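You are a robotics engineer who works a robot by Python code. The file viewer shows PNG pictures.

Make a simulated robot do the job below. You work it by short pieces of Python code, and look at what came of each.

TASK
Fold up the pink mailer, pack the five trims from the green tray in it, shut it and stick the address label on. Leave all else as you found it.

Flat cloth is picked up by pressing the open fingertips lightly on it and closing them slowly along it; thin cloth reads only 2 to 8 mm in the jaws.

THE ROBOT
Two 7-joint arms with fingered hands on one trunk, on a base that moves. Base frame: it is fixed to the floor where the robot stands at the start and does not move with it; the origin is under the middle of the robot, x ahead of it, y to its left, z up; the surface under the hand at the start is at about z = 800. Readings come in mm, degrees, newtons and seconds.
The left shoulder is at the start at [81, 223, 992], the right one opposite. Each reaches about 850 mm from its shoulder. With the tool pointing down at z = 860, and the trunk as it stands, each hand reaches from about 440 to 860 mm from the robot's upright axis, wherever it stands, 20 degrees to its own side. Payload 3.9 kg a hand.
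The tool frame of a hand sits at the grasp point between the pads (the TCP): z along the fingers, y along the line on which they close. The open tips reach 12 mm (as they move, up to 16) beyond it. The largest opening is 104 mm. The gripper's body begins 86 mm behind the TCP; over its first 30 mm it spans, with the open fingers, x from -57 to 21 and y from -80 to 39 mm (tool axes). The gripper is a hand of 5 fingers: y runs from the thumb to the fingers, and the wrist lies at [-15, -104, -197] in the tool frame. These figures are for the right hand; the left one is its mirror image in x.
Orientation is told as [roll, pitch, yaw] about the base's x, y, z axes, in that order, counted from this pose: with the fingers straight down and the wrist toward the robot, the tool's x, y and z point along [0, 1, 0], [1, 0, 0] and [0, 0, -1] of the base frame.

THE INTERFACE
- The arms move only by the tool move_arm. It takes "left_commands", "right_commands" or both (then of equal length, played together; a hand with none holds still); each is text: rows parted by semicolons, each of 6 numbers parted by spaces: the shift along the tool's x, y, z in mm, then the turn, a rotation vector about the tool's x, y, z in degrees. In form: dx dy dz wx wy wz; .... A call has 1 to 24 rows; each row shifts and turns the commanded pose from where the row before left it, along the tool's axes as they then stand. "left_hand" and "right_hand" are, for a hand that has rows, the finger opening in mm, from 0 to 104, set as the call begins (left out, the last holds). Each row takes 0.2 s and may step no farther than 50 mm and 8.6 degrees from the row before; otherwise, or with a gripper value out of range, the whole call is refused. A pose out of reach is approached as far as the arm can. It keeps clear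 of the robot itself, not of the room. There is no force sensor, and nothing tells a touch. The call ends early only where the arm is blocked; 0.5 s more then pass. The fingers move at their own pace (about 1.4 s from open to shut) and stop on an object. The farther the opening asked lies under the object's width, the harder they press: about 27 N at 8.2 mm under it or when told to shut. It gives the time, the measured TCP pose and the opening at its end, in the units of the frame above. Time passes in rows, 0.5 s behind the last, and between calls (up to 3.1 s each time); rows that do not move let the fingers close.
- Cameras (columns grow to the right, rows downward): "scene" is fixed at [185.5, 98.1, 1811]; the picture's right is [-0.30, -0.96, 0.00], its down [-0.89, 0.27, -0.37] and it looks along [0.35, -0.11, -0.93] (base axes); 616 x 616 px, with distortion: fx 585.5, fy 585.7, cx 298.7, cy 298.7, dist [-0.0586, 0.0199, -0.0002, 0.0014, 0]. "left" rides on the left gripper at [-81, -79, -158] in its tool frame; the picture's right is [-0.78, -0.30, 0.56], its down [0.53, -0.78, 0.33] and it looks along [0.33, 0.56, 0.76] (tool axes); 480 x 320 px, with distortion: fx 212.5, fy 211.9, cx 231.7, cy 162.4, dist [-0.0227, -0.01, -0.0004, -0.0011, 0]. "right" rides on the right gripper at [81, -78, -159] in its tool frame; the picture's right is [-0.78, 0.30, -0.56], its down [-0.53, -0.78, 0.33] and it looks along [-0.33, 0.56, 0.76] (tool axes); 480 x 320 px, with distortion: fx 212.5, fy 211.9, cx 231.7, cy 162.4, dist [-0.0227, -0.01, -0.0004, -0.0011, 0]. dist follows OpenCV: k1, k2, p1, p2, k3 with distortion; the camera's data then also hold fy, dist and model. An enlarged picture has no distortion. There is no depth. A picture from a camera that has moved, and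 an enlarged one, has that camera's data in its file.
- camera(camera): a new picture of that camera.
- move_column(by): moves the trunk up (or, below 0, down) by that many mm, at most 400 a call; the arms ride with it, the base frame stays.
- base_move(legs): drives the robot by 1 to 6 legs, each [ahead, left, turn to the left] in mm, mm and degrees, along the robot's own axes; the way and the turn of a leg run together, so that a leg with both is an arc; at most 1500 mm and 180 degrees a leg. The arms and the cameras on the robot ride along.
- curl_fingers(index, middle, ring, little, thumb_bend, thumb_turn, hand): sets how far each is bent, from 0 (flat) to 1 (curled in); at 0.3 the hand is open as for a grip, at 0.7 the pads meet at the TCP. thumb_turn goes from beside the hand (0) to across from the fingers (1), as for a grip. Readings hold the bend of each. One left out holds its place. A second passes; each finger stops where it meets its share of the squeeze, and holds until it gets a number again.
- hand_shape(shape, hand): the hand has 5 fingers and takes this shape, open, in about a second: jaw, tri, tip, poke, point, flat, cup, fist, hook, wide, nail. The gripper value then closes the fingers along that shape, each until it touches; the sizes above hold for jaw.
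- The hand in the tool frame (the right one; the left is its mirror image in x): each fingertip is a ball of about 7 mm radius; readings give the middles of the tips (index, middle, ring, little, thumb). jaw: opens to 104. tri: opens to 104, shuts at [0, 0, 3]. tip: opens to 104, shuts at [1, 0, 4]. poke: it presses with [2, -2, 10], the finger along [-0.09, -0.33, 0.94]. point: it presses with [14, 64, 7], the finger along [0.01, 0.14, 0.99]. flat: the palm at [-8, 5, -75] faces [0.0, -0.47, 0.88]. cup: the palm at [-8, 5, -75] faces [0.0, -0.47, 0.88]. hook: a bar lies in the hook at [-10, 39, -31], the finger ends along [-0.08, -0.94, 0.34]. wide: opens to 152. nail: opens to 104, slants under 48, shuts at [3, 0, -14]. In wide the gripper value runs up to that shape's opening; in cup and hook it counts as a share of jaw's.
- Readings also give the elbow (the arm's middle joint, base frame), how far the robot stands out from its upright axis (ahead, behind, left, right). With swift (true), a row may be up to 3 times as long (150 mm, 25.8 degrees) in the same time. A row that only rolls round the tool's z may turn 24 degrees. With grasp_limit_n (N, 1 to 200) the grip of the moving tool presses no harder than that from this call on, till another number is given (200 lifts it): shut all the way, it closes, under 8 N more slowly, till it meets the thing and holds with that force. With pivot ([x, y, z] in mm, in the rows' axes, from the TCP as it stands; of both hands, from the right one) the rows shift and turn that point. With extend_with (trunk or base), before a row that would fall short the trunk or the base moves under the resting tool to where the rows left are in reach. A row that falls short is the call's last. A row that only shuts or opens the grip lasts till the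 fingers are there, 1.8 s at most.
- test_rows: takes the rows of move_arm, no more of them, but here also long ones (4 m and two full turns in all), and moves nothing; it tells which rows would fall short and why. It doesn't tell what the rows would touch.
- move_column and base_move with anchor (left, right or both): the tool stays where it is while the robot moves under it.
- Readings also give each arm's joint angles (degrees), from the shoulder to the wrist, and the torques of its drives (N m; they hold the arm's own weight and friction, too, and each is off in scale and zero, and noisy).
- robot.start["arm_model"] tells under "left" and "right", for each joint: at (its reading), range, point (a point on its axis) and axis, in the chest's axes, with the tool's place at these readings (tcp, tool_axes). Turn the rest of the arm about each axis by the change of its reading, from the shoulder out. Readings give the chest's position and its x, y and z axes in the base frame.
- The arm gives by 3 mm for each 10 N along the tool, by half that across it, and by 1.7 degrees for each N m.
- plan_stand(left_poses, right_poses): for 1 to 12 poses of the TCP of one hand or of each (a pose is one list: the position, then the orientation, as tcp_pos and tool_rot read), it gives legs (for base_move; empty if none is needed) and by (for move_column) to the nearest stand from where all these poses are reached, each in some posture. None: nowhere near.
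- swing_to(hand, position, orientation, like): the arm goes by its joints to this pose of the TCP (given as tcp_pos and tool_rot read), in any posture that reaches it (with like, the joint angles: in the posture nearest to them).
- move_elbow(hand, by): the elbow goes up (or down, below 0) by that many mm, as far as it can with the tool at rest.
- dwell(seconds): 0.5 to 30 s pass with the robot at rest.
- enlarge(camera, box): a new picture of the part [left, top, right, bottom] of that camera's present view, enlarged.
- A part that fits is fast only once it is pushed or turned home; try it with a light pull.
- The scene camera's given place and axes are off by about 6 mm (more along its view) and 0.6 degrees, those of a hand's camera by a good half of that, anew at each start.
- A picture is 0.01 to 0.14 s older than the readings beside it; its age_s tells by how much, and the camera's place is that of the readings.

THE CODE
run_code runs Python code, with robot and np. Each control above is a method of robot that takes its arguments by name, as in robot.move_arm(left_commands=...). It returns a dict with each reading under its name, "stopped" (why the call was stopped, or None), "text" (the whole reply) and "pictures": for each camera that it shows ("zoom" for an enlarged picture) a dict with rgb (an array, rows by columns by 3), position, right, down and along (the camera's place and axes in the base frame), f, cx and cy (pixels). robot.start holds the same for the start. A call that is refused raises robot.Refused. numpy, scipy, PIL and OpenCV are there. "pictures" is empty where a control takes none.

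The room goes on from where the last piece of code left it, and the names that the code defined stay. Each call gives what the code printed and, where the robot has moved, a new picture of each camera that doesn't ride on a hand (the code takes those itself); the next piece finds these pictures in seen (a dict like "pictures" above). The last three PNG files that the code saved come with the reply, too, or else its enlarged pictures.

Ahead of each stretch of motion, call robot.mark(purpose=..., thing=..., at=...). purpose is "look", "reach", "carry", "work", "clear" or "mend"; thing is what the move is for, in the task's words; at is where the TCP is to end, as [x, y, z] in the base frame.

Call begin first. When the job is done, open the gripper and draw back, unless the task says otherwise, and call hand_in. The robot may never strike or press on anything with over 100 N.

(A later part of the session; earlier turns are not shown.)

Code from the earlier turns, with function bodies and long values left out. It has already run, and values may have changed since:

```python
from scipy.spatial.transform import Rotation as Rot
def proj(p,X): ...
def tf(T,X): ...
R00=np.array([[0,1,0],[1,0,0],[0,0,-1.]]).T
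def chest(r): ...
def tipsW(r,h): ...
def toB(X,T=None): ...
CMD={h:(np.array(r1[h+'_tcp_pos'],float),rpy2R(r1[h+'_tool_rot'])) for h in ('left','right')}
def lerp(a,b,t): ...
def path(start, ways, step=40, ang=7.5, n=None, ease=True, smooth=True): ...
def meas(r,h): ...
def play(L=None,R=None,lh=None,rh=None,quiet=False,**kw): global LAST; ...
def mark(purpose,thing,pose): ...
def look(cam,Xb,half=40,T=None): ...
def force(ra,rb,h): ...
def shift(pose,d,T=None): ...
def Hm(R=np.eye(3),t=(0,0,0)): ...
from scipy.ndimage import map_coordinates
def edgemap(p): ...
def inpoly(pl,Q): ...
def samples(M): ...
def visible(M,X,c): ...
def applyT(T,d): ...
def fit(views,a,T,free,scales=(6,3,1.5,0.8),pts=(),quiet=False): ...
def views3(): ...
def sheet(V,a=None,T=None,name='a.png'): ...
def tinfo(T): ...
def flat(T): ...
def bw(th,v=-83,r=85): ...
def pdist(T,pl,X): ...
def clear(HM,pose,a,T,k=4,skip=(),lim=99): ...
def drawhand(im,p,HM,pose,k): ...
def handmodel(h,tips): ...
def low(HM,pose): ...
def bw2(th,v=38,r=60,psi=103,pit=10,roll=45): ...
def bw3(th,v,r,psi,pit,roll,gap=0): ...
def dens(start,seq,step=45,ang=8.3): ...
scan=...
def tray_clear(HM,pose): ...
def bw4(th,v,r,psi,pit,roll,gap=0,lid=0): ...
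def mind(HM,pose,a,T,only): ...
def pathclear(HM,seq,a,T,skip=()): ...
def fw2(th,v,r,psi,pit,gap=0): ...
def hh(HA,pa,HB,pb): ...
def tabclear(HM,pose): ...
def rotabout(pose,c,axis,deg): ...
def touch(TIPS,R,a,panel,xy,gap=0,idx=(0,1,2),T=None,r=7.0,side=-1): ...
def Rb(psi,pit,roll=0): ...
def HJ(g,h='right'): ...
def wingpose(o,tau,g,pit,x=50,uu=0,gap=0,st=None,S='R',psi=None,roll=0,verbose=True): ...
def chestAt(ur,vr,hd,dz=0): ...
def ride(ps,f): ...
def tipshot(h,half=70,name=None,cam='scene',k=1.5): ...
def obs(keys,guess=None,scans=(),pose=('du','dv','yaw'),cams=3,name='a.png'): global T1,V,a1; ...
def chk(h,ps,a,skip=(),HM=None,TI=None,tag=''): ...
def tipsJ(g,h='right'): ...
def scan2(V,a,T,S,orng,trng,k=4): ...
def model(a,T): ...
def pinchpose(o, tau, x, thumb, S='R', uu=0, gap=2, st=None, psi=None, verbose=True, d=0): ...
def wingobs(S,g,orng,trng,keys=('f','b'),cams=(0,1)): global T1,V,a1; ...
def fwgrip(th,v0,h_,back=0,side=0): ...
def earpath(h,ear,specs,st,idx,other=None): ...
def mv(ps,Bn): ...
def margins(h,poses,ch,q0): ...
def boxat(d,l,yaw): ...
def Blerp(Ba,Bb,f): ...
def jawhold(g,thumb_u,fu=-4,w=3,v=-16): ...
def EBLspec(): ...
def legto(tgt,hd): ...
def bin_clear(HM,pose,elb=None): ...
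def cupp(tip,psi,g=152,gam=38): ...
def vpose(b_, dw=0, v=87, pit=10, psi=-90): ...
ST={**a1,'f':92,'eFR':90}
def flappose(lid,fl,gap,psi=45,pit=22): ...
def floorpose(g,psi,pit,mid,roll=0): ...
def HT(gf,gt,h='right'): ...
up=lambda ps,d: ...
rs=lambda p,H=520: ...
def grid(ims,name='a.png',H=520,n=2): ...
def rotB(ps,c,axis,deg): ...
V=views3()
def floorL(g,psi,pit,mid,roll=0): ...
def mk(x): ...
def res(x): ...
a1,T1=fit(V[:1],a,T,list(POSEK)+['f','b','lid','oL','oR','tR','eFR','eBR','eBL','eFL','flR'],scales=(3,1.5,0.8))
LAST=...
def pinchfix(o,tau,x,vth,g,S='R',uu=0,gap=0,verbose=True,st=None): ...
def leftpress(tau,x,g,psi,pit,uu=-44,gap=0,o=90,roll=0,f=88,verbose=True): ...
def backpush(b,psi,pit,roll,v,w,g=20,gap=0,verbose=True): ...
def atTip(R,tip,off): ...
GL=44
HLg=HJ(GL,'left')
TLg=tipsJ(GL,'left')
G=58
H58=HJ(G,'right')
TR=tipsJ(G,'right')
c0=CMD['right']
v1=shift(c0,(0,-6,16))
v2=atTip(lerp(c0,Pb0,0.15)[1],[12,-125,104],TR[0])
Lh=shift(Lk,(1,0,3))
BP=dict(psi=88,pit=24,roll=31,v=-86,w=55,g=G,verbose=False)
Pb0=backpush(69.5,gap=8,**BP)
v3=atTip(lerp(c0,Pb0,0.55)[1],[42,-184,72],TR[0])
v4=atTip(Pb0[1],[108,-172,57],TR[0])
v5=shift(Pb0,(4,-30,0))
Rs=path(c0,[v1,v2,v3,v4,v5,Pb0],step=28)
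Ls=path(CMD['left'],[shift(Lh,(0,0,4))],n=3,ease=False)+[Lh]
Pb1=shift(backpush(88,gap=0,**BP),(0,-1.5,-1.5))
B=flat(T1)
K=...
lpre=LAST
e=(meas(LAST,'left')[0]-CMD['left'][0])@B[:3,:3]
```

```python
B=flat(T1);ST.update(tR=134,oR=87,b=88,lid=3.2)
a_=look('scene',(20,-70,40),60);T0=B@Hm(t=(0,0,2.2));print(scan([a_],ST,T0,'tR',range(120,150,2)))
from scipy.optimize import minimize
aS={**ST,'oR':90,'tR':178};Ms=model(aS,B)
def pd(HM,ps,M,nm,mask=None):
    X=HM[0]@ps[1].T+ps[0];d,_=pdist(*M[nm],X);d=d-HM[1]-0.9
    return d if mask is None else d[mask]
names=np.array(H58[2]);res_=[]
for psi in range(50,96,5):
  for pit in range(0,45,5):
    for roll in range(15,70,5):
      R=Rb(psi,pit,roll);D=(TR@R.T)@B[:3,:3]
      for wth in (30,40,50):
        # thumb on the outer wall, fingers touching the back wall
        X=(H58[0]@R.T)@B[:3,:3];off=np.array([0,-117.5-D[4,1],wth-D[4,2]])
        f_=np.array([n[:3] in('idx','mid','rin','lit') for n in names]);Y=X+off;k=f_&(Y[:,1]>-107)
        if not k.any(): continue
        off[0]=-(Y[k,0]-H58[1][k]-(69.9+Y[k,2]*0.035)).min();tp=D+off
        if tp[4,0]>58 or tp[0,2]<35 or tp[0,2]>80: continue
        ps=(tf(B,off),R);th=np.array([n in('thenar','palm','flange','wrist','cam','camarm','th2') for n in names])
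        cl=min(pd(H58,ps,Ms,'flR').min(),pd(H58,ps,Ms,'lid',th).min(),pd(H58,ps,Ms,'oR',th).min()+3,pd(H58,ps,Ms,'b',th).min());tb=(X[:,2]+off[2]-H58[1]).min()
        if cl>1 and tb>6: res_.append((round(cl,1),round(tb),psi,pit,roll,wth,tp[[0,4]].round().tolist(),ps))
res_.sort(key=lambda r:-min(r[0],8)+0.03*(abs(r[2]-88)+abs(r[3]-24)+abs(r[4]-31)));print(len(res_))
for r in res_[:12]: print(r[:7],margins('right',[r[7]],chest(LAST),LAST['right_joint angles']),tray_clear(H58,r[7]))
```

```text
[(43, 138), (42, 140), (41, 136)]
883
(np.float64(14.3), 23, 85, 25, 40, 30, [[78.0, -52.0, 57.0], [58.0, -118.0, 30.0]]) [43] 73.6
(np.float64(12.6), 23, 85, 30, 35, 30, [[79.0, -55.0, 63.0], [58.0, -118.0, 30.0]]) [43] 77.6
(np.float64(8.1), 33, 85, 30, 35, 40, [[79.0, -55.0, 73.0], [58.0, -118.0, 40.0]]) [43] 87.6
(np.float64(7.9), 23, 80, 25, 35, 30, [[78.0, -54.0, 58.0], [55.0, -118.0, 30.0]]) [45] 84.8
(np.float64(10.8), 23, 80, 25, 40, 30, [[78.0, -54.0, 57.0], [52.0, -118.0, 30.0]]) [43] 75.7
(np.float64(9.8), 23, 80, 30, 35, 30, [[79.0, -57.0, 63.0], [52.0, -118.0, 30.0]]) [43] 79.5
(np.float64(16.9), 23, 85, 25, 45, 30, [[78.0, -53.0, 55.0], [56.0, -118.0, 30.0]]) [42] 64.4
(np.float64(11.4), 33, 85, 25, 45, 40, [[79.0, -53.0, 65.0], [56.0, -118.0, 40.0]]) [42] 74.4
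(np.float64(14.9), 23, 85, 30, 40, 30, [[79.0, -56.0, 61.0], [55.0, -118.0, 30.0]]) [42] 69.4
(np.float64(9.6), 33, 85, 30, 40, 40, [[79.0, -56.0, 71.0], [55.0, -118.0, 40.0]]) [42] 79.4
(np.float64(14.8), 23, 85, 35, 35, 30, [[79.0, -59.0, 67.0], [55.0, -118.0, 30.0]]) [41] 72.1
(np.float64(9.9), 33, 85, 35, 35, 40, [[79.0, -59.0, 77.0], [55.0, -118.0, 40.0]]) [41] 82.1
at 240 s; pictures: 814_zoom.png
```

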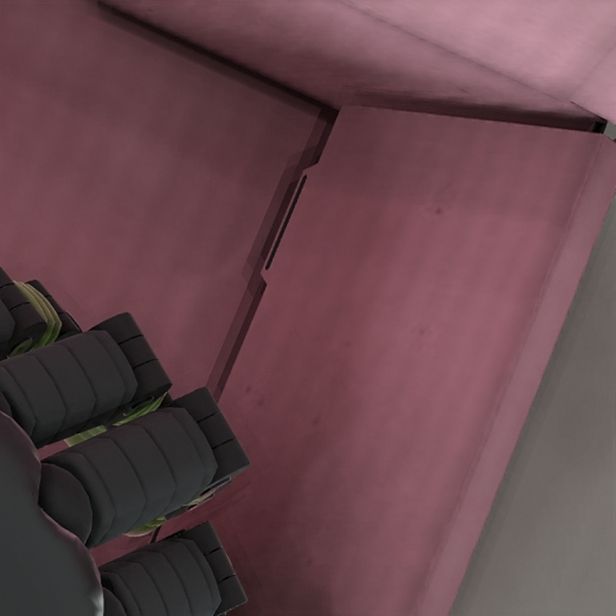

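```python
ST.update(tR=138)
def rsup(psi,pit,roll,wth,vth=-117.5):
    R=Rb(psi,pit,roll);D=(TR@R.T)@B[:3,:3];X=(H58[0]@R.T)@B[:3,:3];off=np.array([0,vth-D[4,1],wth-D[4,2]])
    f_=np.array([n[:3] in('idx','mid','rin','lit') for n in names]);Y=X+off;k=f_&(Y[:,1]>-107)
    off[0]=-(Y[k,0]-H58[1][k]-(69.9+Y[k,2]*0.035)).min();ps=(tf(B,off),R);print((D+off).round().tolist(),[c[:3] for c in clear(H58,ps,aS,B,5)]);return ps
Rsup=rsup(80,27,43,34)
nL=np.array(HLg[2])
def lfin(tau,x,psi,pit,roll,gap=0,f=89,verbose=True):
    a={**ST,'oR':90,'tR':tau,'f':f};M=model(a,B);ps=leftpress(tau,x,GL,psi,pit,uu=-41,roll=roll,gap=gap,verbose=False)
    th=np.array([n in('th2','th3','thenar') for n in nL])
    for i in range(3): ps=shift(ps,(pd(HLg,ps,M,'f',th).min()-1.0,0,0))
    tip=np.array([n=='idx3' for n in nL]);tip[np.where(tip)[0][:-2]]=False
    if verbose: print(tau,psi,pit,roll,toB(ps[0]+TLg@ps[1].T).round().astype(int).tolist(),'iR other %.1f'%min(pd(HLg,ps,M,'iR',~tip).min(),pd(HLg,ps,M,'sR').min()),'f fing %.1f'%pd(HLg,ps,M,'f',~th).min(),'base %.1f'%pd(HLg,ps,M,'base').min(),'thumb tab',tabclear(HLg,ps)[0],'m',margins('left',[ps],chest(LAST),LAST['left_joint angles']))
    return ps
for psi,pit,roll in ((-40,22,0),(-25,15,-15),(-20,10,-15),(-20,10,-22),(-10,8,-15),(-15,5,-20),(-15,15,-20),(-20,10,15)):
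    lfin(178,40,psi,pit,roll)
```

```text
[[79.0, -56.0, 62.0], [91.0, -58.0, 50.0], [105.0, -61.0, 41.0], [124.0, -73.0, 41.0], [50.0, -118.0, 34.0]] [(0.0, 'idx3', 'b'), (1.6, 'th3', 'oR'), (3.0, 'idx3', 'lid'), (7.6, 'th3', 'eBR'), (9.2, 'th3', 'iR')]
178 -40 22 0 [[-40, -92, 30], [-29, -79, 30], [-19, -66, 34], [-13, -51, 47], [-78, -52, 9]] iR other -4.9 f fing 12.2 base 4.0 thumb tab 1.7 m [42]
178 -25 15 -15 [[-27, -92, 30], [-20, -78, 25], [-13, -62, 25], [-9, -44, 35], [-78, -66, 15]] iR other -0.6 f fing 12.7 base 8.4 thumb tab 7.5 m [43]
178 -20 10 -15 [[-25, -92, 30], [-19, -77, 25], [-13, -61, 25], [-9, -43, 35], [-78, -69, 19]] iR other -0.5 f fing 18.3 base 12.7 thumb tab 12.4 m [42]
178 -20 10 -22 [[-24, -92, 30], [-19, -78, 23], [-13, -62, 21], [-9, -43, 29], [-78, -70, 19]] iR other 0.9 f fing 12.6 base 12.4 thumb tab 12.1 m [45]
178 -10 8 -15 [[-21, -92, 30], [-18, -76, 25], [-15, -60, 25], [-14, -41, 35], [-78, -78, 21]] iR other 0.9 f fing 17.5 base 14.5 thumb tab 14.4 m [40]
178 -15 5 -20 [[-23, -92, 30], [-19, -77, 24], [-14, -61, 22], [-10, -42, 31], [-78, -73, 24]] iR other 0.8 f fing 18.9 base 13.5 thumb tab 15.4 m [44]
178 -15 15 -20 [[-23, -92, 30], [-19, -77, 24], [-15, -61, 22], [-13, -41, 30], [-78, -77, 14]] iR other 1.7 f fing 4.8 base 8.3 thumb tab 7.4 m [40]
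178 -20 10 15 [[-26, -92, 30], [-21, -77, 34], [-15, -63, 42], [-14, -52, 60], [-78, -65, 23]] iR other -7.8 f fing 19.2 base 15.5 thumb tab 15.5 m [35]
at 240 s; pictures: none, as the robot has not moved
```

```python
Rsup=shift(rsup(80,27,43,34,vth=-119),(-1.5,0,1))
K=[lfin(150,43,-30,16,-9),lfin(163,41,-21,10,-17),lfin(172,40,-16,7,-21)]
K=[shift(k,(-1,-1.5,0)) for k in K]
Rs=path(CMD['right'],[Rsup],n=5);Lw=path(CMD['left'],K,step=7,ang=4)
print([clear(H58,p_,aS,B,2) for p_ in Rs[1:3]])
mark('work','right inner wall of the pink mailer',K[-1])
play([CMD['left']]*4+Lw,Rs)
print(force(lpre,LAST,'left'),LAST['left_bend'],LAST['right_bend'])
ST.update(tR=170,oR=90)
obs(['b','lid','oR'],cams=1);tinfo(T1)
a_=look('scene',(20,-90,30),55);print(scan([a_],a1,T1,'tR',range(150,184,2)));grid([a_['rgb'],look('right',(60,-105,40),50)['rgb']],'b.png',H=616)
```

```text
[[79.0, -58.0, 62.0], [91.0, -59.0, 50.0], [105.0, -63.0, 41.0], [124.0, -74.0, 41.0], [50.0, -119.0, 34.0]] [(0.0, 'idx3', 'b'), (3.0, 'idx3', 'lid'), (3.1, 'th3', 'oR'), (9.1, 'th3', 'eBR'), (10.7, 'th3', 'iR')]
150 -30 16 -9 [[-31, -73, 38], [-22, -59, 35], [-14, -44, 36], [-9, -27, 48], [-78, -42, 22]] iR other 3.5 f fing 24.8 base 14.9 thumb tab 14.8 m [41]
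163 -21 10 -17 [[-25, -82, 34], [-19, -67, 28], [-13, -51, 27], [-9, -33, 37], [-78, -58, 23]] iR other 2.5 f fing 20.9 base 15.9 thumb tab 15.9 m [43]
172 -16 7 -21 [[-23, -88, 31], [-18, -73, 25], [-13, -57, 23], [-10, -38, 31], [-78, -69, 23]] iR other 1.9 f fing 17.5 base 14.5 thumb tab 16.4 m [44]
[[(-0.1, 'idx3', 'b', 'out', (56, -74)), (4.6, 'idx3', 'lid', 'out', (-7, -73))], [(-0.7, 'idx3', 'b', 'out', (58, -67)), (3.4, 'idx3', 'lid', 'out', (-5, -66))]]
t 242.9 stopped None
  left tcpB [-49.6 -75.7  29. ] err [ 0.7  0.5 -0.3] [-0.3  0.1  0.2] gap 44.4 idx [-22.5 -89.3  31.1] mid [-18.  -73.1  24. ] thb [-79.1 -69.5  22.9] 
    q [64.4, 30.3, -90.7, 100.6, 47.5, -34.3, 51.3] tq [14.45, -0.1, 7.37, 1.72, -0.3, 0.95, -0.09]
  right tcpB [ 69.7 -91.7  48. ] err [ 3.1 -1.8 -0.9] [-0.2 -0.3 -0.3] gap 48.7 idx [ 78.1 -62.3  60. ] mid [ 89.6 -66.3  48.5] thb [  54.6 -116.8   34.3] 
    q [48.5, 34.6, -55.6, 60.3, 131.9, -54.1, -45.1] tq [16.5, 1.36, 5.61, 5.37, 1.28, -0.27, 0.04]
[-5.   2.8  1.8] [0.53, 0.53, 0.53, 0.53, 0.53, 1.0] [0.51, 0.51, 0.55, 0.55, 0.51, 1.0]
{'du': 3.7, 'dv': -8.1, 'yaw': 3.3, 'b': 93.2, 'lid': 9.0, 'oR': 94.5} inl 0.3
pose in B [ 3.7 -8.1  2.2] [0.  0.  3.3]
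[(15, 150), (11, 152), (8, 154)]
at 243 s; pictures: scene, a.png, b.png
```

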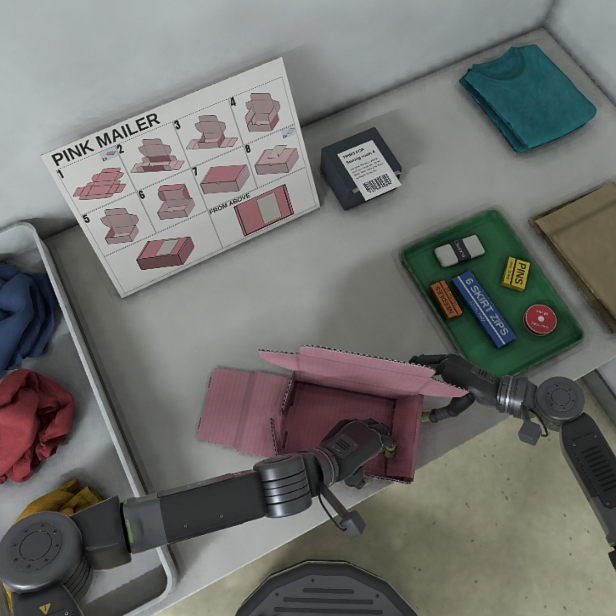

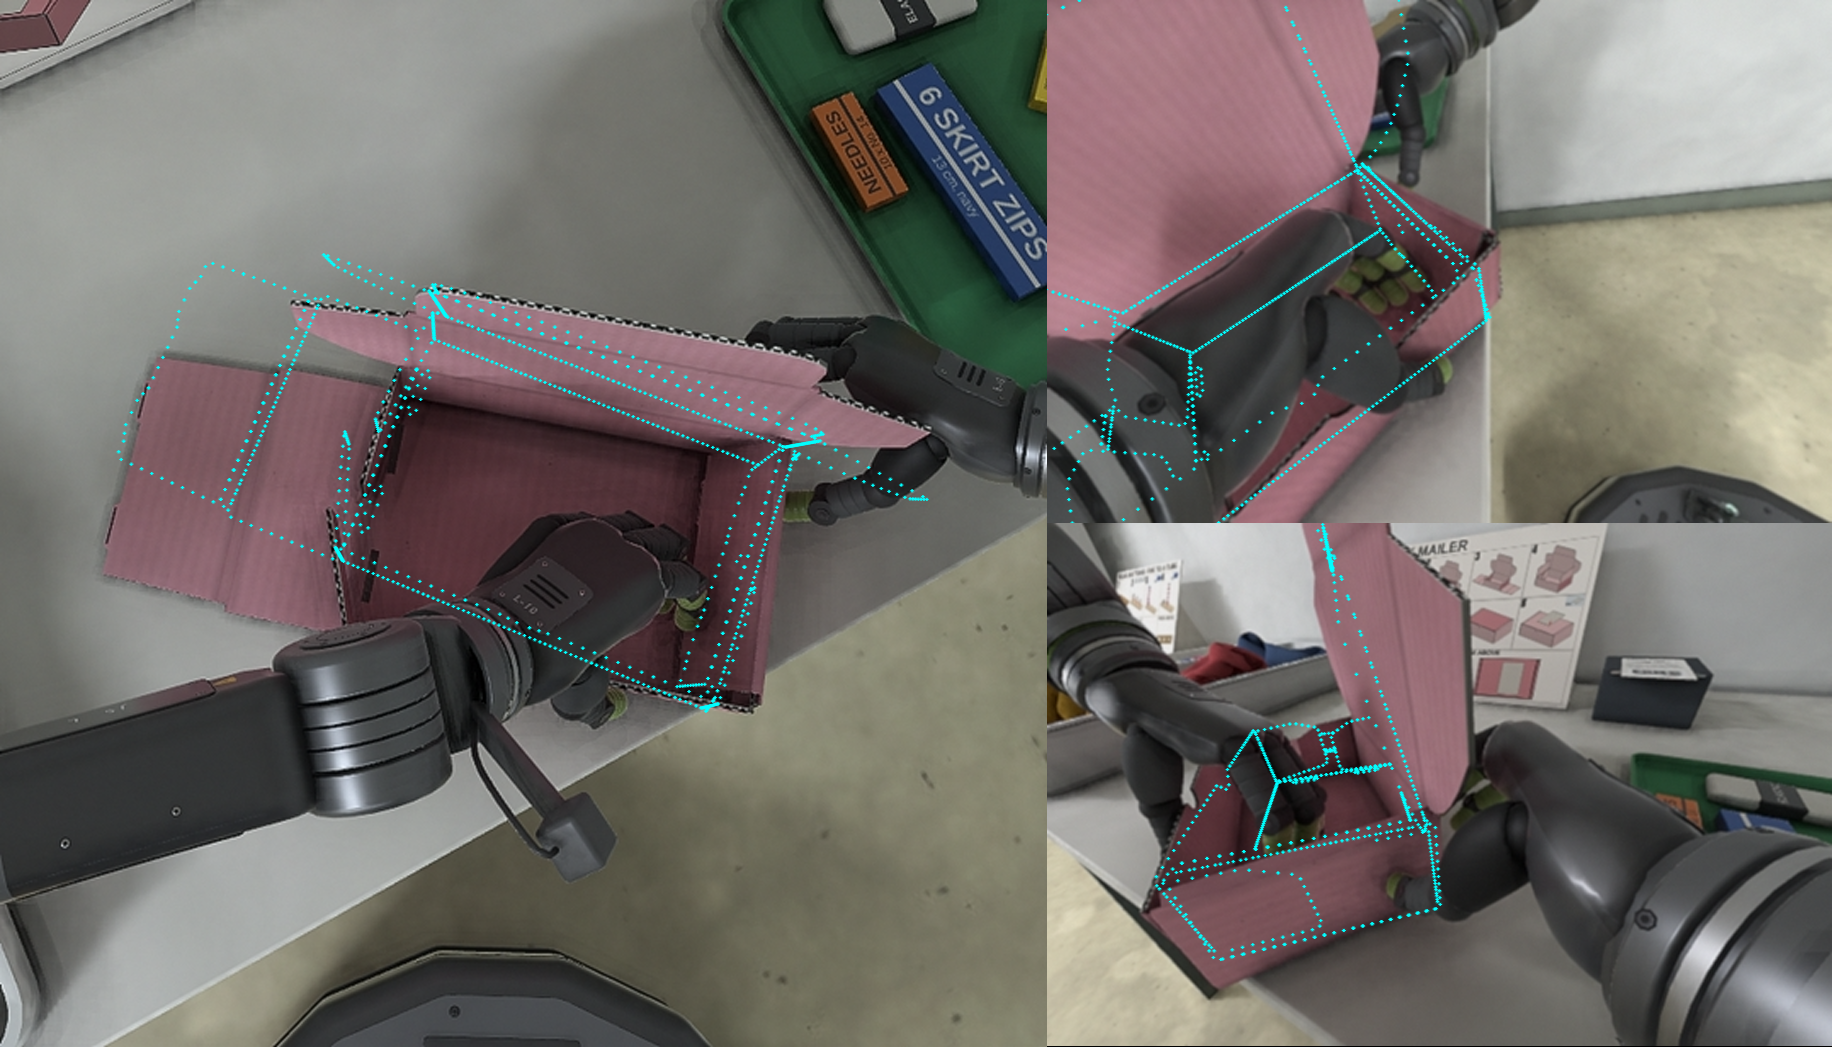

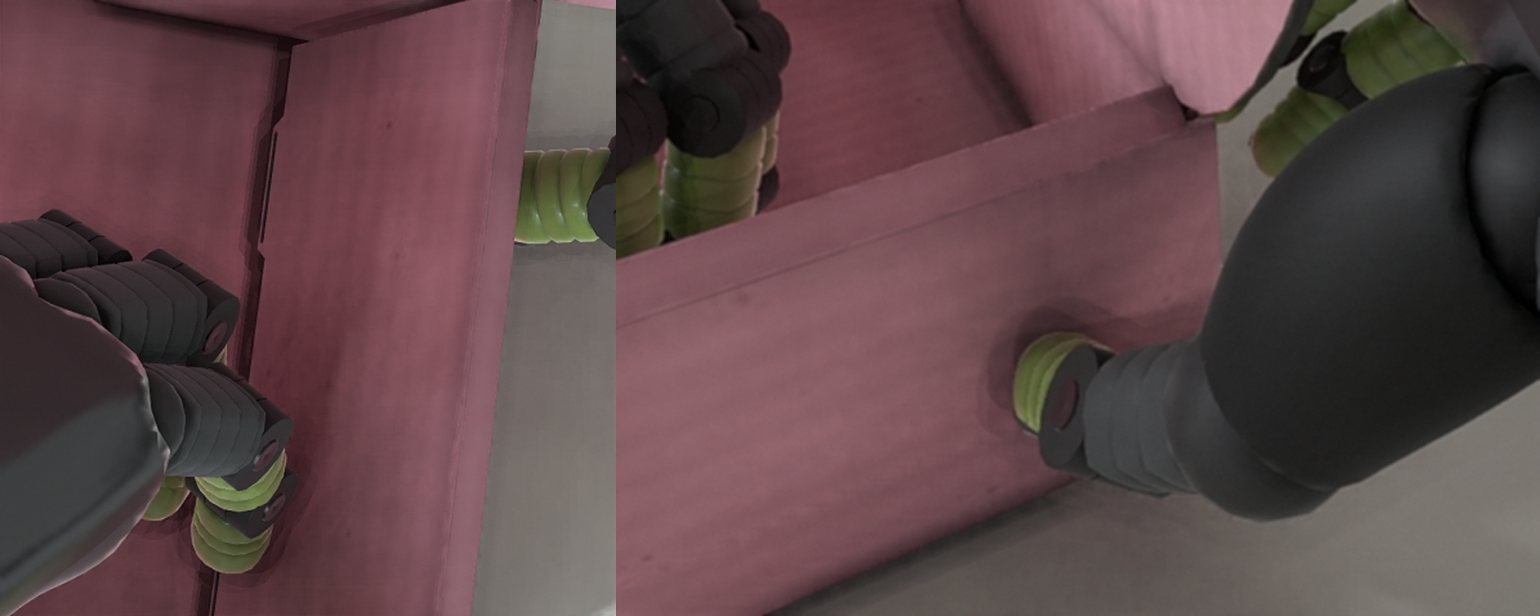

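```python
def refit(guess_pose=(0,0,0),keys=('f','b','lid'),search=True,cams=1,yaws=range(-6,7,2),ds=(-8,-4,0,4,8),guess=None):
    global V,a1,T1
    V=views3();a={**ST,**(guess or {})};T0=B@Hm(t=(0,0,2.2));T0=applyT(T0,dict(du=guess_pose[0],dv=guess_pose[1],yaw=guess_pose[2]))
    if search:
        p=V[0];e=edgemap(p)[0];M=model(a,T0);X=samples(M);X=X[visible(M,X,p['position'])];Xl=toB(X,T0);best=[]
        for y in yaws:
            for du in ds:
                for dv in ds:
                    T=applyT(T0,dict(du=du,dv=dv,yaw=y));Y=Xl@T[:3,:3].T+T[:3,3];uv=proj(p,Y);d=map_coordinates(e,[uv[:,1],uv[:,0]],order=1,mode='nearest')*0.95
                    best.append((np.exp(-(d/3)**2).sum(),du,dv,y))
        best.sort(reverse=True);T0=applyT(T0,dict(du=best[0][1],dv=best[0][2],yaw=best[0][3]))
    a1,T1=fit(V[:cams],a,T0,['du','dv','yaw']+list(keys),scales=(3,1.5,0.8));tinfo(T1);sheet(V,a1,T1)
ST.update(tR=150,oR=90,f=86,b=87)
refit((-22,-2,14),keys=('f','b','lid','oR','tR','eFL','eBL'))
Bt=flat(T1);print(toB(tipsW(LAST,'left'),Bt).round(),toB(tipsW(LAST,'right'),Bt).round())
```

```text
{'du': 2.3, 'dv': -5.0, 'yaw': 0.3, 'f': 93.8, 'b': 91.1, 'lid': -2.3, 'oR': 88.5, 'tR': 144.6, 'eFL': 69.5, 'eBL': 78.6} inl 0.57
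pose in B [-12.7 -13.1   2.2] [ 0.   0.  14.3]
[[-28. -71.  31.]
 [-20. -57.  24.]
 [-12. -43.  23.]
 [ -3. -27.  28.]
 [-78. -38.  23.]] [[  76.  -70.   60.]
 [  86.  -77.   49.]
 [  98.  -86.   39.]
 [ 113.  -97.   36.]
 [  40. -117.   34.]]
at 243 s; pictures: a.png
```

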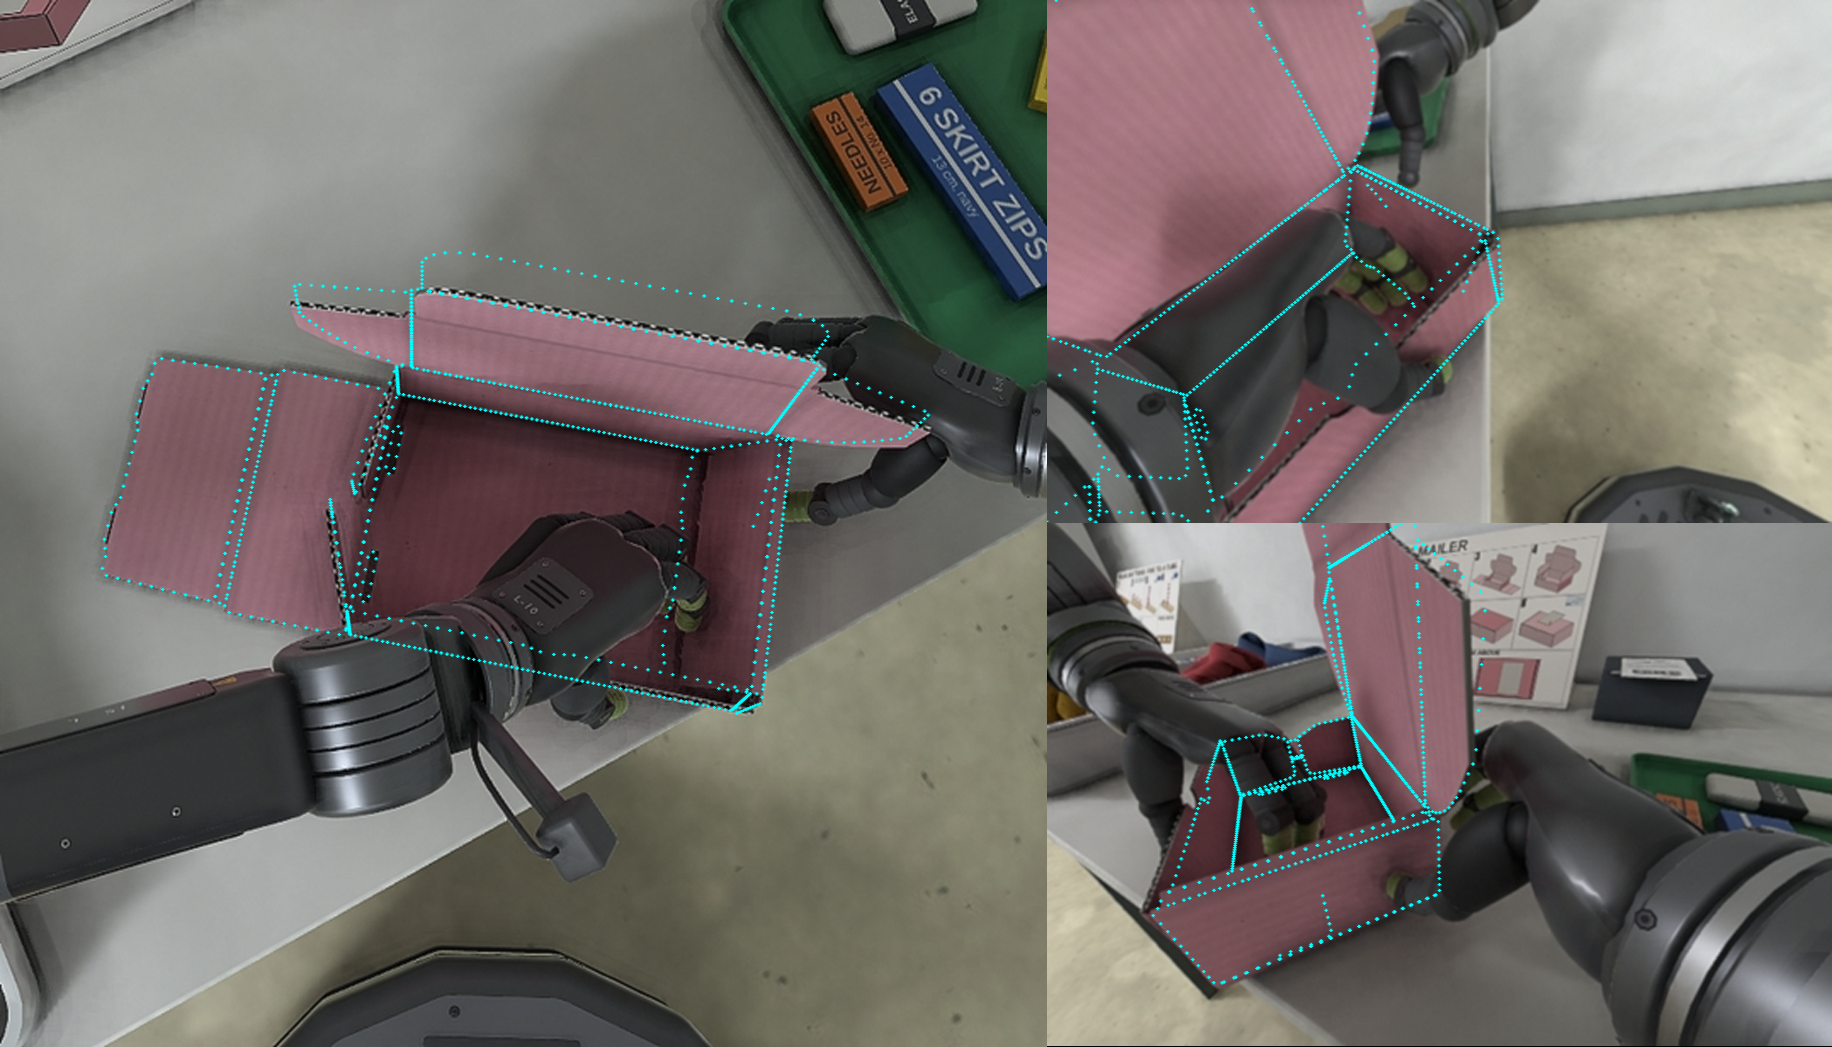

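```python
B=flat(T1);ST.update(f=88,b=90,lid=3,oR=89,tR=152,eFL=70,eBL=80)
T0=B@Hm(t=(0,0,2.2));a_=look('scene',(20,-85,30),55);print(scan([a_],ST,T0,'tR',range(140,170,1)),scan(V[:1],ST,T0,'f',range(78,96,1)),scan(V[:1],ST,T0,'lid',range(-4,8,1)))
GL=100;HLg=HJ(GL,'left');TLg=tipsJ(GL,'left');nL=np.array(HLg[2])
for psi,pit,roll in ((-30,5,-21),(-25,3,-15),(-20,3,-15)):
    for tau,x in ((152,44),(178,40)):
        ps=lfin(tau,x,psi,pit,roll);print('     ',mind(HLg,ps,ST,B,['b','lid','flR']),hh(HLg,ps,handmodel('right',LAST['right_fingertips']),meas(LAST,'right')))
print(Rot.from_matrix(B[:3,:3].T@CMD['left'][1]@R00.T).as_euler('ZXY',degrees=True))
```

```text
[(39, 155), (39, 153), (39, 152)] [(233, 90), (230, 89), (228, 91)] [(339, 5), (272, 6), (269, -1)]
152 -30 5 -21 [[-4, -74, 36], [4, -61, 29], [13, -46, 27], [20, -26, 38], [-102, -15, 25]] iR other 7.9 f fing 27.4 base 18.2 thumb tab 18.3 m [44]
      (40.7, 'ring2', 'b') (47.4, 'idx3', 'th3')
178 -30 5 -21 [[-7, -92, 30], [1, -79, 23], [10, -64, 21], [17, -44, 32], [-105, -33, 19]] iR other 3.3 f fing 21.3 base 12.2 thumb tab 12.3 m [45]
      (44.0, 'ring2', 'b') (33.8, 'mid2', 'th3')
152 -25 3 -15 [[6, -74, 36], [13, -60, 31], [21, -44, 30], [26, -25, 44], [-96, -22, 30]] iR other 7.1 f fing 36.4 base 21.7 thumb tab 22.5 m [43]
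      (33.3, 'ring2', 'b') (40.6, 'mid2', 'idx3')
178 -25 3 -15 [[1, -92, 30], [8, -78, 25], [16, -62, 24], [21, -43, 38], [-101, -40, 24]] iR other 2.2 f fing 30.3 base 15.7 thumb tab 16.5 m [44]
      (38.7, 'ring2', 'b') (30.6, 'mid2', 'th3')
152 -20 3 -15 [[11, -74, 36], [17, -59, 31], [23, -43, 30], [26, -23, 44], [-95, -31, 30]] iR other 7.2 f fing 36.4 base 21.7 thumb tab 22.5 m [42]
      (31.6, 'ring2', 'b') (38.0, 'mid2', 'idx3')
178 -20 3 -15 [[6, -92, 30], [11, -77, 25], [18, -61, 24], [21, -42, 38], [-101, -49, 24]] iR other 2.4 f fing 29.1 base 15.7 thumb tab 16.5 m [43]
      (36.9, 'ring2', 'b') (28.2, 'idx3', 'th3')
[-30.3 -21.   -7. ]
at 243 s; pictures: 828_zoom.png
```

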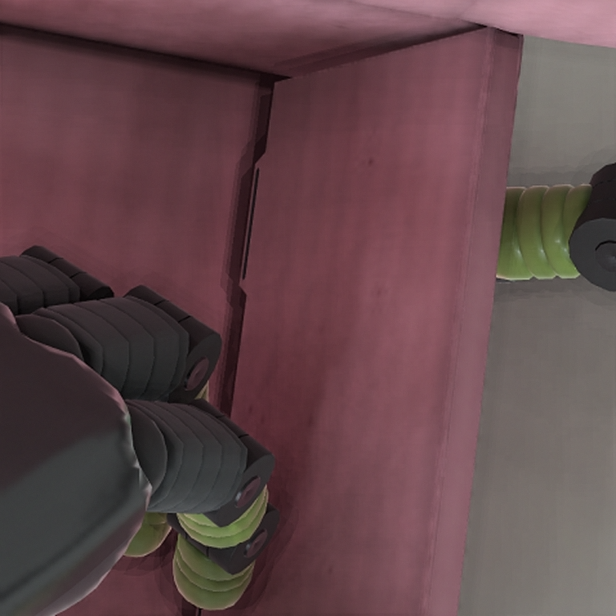

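```python
ST.update(tR=153,f=90,lid=5)
Lo=shift(lfin(153,44,-18,3,-15,gap=0.5,f=90),(-0.5,-0.5,0))
c0=CMD['left'];Ls=[lerp(c0,Lo,s) for s in (0.22,0.5,0.78,0.95,1)]
for s,g_ in zip(Ls,(58,73,88,100,100)):
    t_=tipsJ(g_,'left');print(toB(s[0]+t_[[0,4]]@s[1].T).round().tolist(),mind(HJ(g_,'left'),s,ST,B,['iR'])[:2],mind(HJ(g_,'left'),s,ST,B,['f'])[:2])
mark('work','right inner wall of the pink mailer',Lo)
play(L=Ls,lh=100);print(LAST['left_bend'],LAST['right_bend'],LAST['right_finger_gap'])
refit(keys=('b','lid','oR'))
a_=look('scene',(20,-85,30),55);print(scan([a_],a1,T1,'tR',range(135,180,1)))
```

```text
153 -18 3 -15 [[13, -74, 36], [18, -59, 30], [25, -43, 30], [27, -23, 44], [-94, -35, 29]] iR other 7.6 f fing 35.3 base 21.4 thumb tab 22.2 m [42]
[[-20.0, -73.0, 33.0], [-83.0, -37.0, 24.0]] (0.6, 'idx3') (-0.0, 'thenar')
[[-8.0, -75.0, 34.0], [-87.0, -36.0, 26.0]] (0.2, 'idx3') (1.3, 'thenar')
[[3.0, -75.0, 35.0], [-91.0, -35.0, 28.0]] (0.3, 'idx3') (2.4, 'thenar')
[[12.0, -75.0, 36.0], [-95.0, -35.0, 29.0]] (0.4, 'idx3') (2.0, 'thenar')
[[13.0, -75.0, 36.0], [-95.0, -35.0, 29.0]] (0.8, 'idx3') (2.1, 'thenar')
t 244.6 stopped None
  left tcpB [-38.  -50.2  33.8] err [ 1.5  1.4 -0.3] [-0.3  0.1  0.3] gap 96.5 idx [ 16.5 -73.1  36.3] mid [ 18.1 -57.3  30. ] thb [-91.5 -34.4  28.1] 
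    q [63.1, 25.9, -86.8, 102.5, 35.7, -51.9, 65.4] tq [14.69, -0.92, 6.34, 1.57, -0.21, 0.69, -0.13]
[0.3, 0.32, 0.34, 0.36, 0.2, 0.97] [0.52, 0.51, 0.56, 0.55, 0.52, 1.0] 50.5
{'du': -2.5, 'dv': 2.4, 'yaw': -1.1, 'b': 90.6, 'lid': 3.0, 'oR': 87.3} inl 0.69
pose in B [-2.6 -1.7  2.2] [0.  0.  0.9]
[(56, 147), (55, 149), (55, 148)]
at 245 s; pictures: scene, a.png
```

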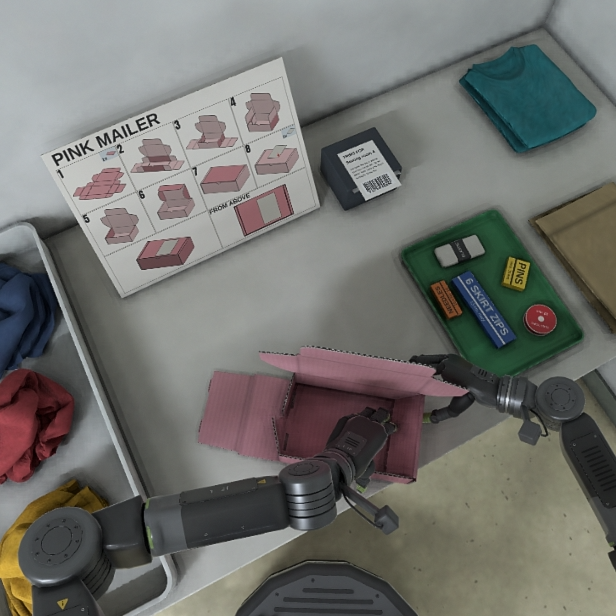

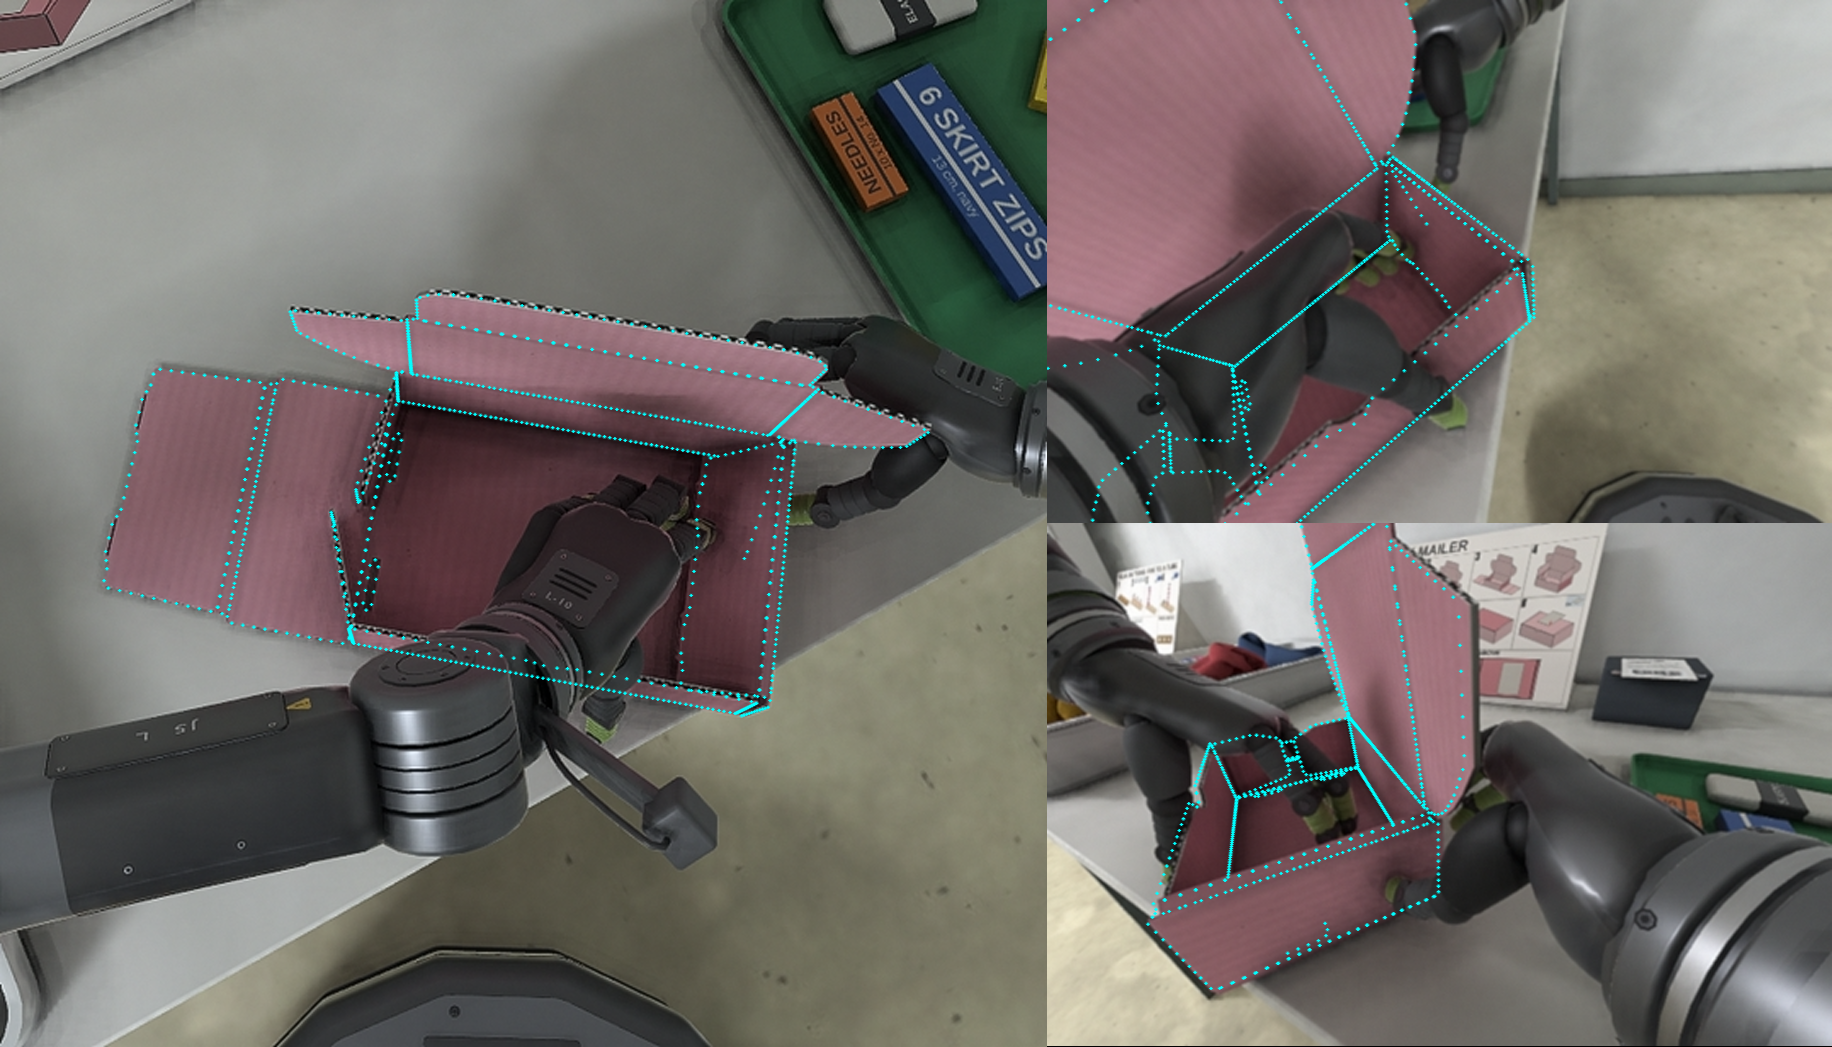

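```python
B=flat(T1);ST.update(tR=149,b=90.5,lid=3,oR=87.5)
tl=toB(tipsW(LAST,'left'));tr=toB(tipsW(LAST,'right'));print(tl[[0,4]].round(1),tr[[0,4]].round(1))
need=(tl[0,1]-tr[4,1])-24.2+2.0;print(need)
c0=CMD['left'];K=[shift(c0,(0,-0.45*need,-4.5)),shift(c0,(0,-need+1.5,-7))]
mark('work','right inner wall of the pink mailer',K[-1])
lpre=LAST
play(path(c0,K,n=6),path(CMD['right'],[shift(CMD['right'],(0,1.5,0))],n=4))
print(force(lpre,LAST,'left'),force(lpre,LAST,'right'),LAST['left_bend'],LAST['right_bend'])
ST.update(tR=176,oR=90)
refit(keys=('b','lid','oR'))
Bt=flat(T1);print(toB(tipsW(LAST,'left'),Bt)[[0,4]].round(1),toB(tipsW(LAST,'right'),Bt)[[0,4]].round(1))
grid([look('scene',(-25,-100,25),50,T=Bt)['rgb'],look('left',(-10,-100,25),60,T=Bt)['rgb'],look('scene',(35,-100,25),50,T=Bt)['rgb'],look('right',(0,-105,60),70,T=Bt)['rgb']],'b.png',H=520)
```

```text
[[ 18.  -71.8  36.3]
 [-89.4 -31.3  28.1]] [[  77.5  -70.4   59.8]
 [  38.8 -117.6   33.6]]
23.59511339909557
t 246.4 stopped None
  left tcpB [-36.5 -70.7  26.2] err [ 1.2  0.8 -0.9] [-0.1  0.1  0.3] gap 94.6 idx [ 11.4 -91.9  24.6] mid [ 18.1 -78.4  22.4] thb [-89.1 -54.2  21.2] 
    q [62.0, 22.3, -86.8, 100.4, 33.7, -53.1, 66.6] tq [13.72, -2.06, 6.62, 2.27, -0.27, 0.88, -0.08]
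  right tcpB [ 62.7 -94.9  48.3] err [ 3.6 -3.1 -0.6] [-0.2 -0.3 -0.2] gap 50.5 idx [ 78.6 -69.8  60. ] mid [ 89.3 -74.4  49. ] thb [  40.  -117.    33.8] 
    q [48.5, 34.5, -55.6, 60.5, 131.7, -53.9, -44.9] tq [17.09, 0.8, 5.22, 5.39, 1.23, -0.17, 0.1]
[-0.   1.6  0.4] [-0.4 -1.7  0.7] [0.34, 0.34, 0.38, 0.39, 0.35, 0.98] [0.52, 0.51, 0.56, 0.55, 0.52, 1.0]
{'du': -0.0, 'dv': 1.8, 'yaw': 0.3, 'b': 90.6, 'lid': 2.9, 'oR': 89.2} inl 0.69
pose in B [-4.1 -2.2  2.2] [0.  0.  2.3]
[[ 11.9 -90.2  24.6]
 [-87.  -48.6  21.2]] [[  80.   -70.8   60. ]
 [  39.5 -116.5   33.8]]
at 246 s; pictures: scene, a.png, b.png
```

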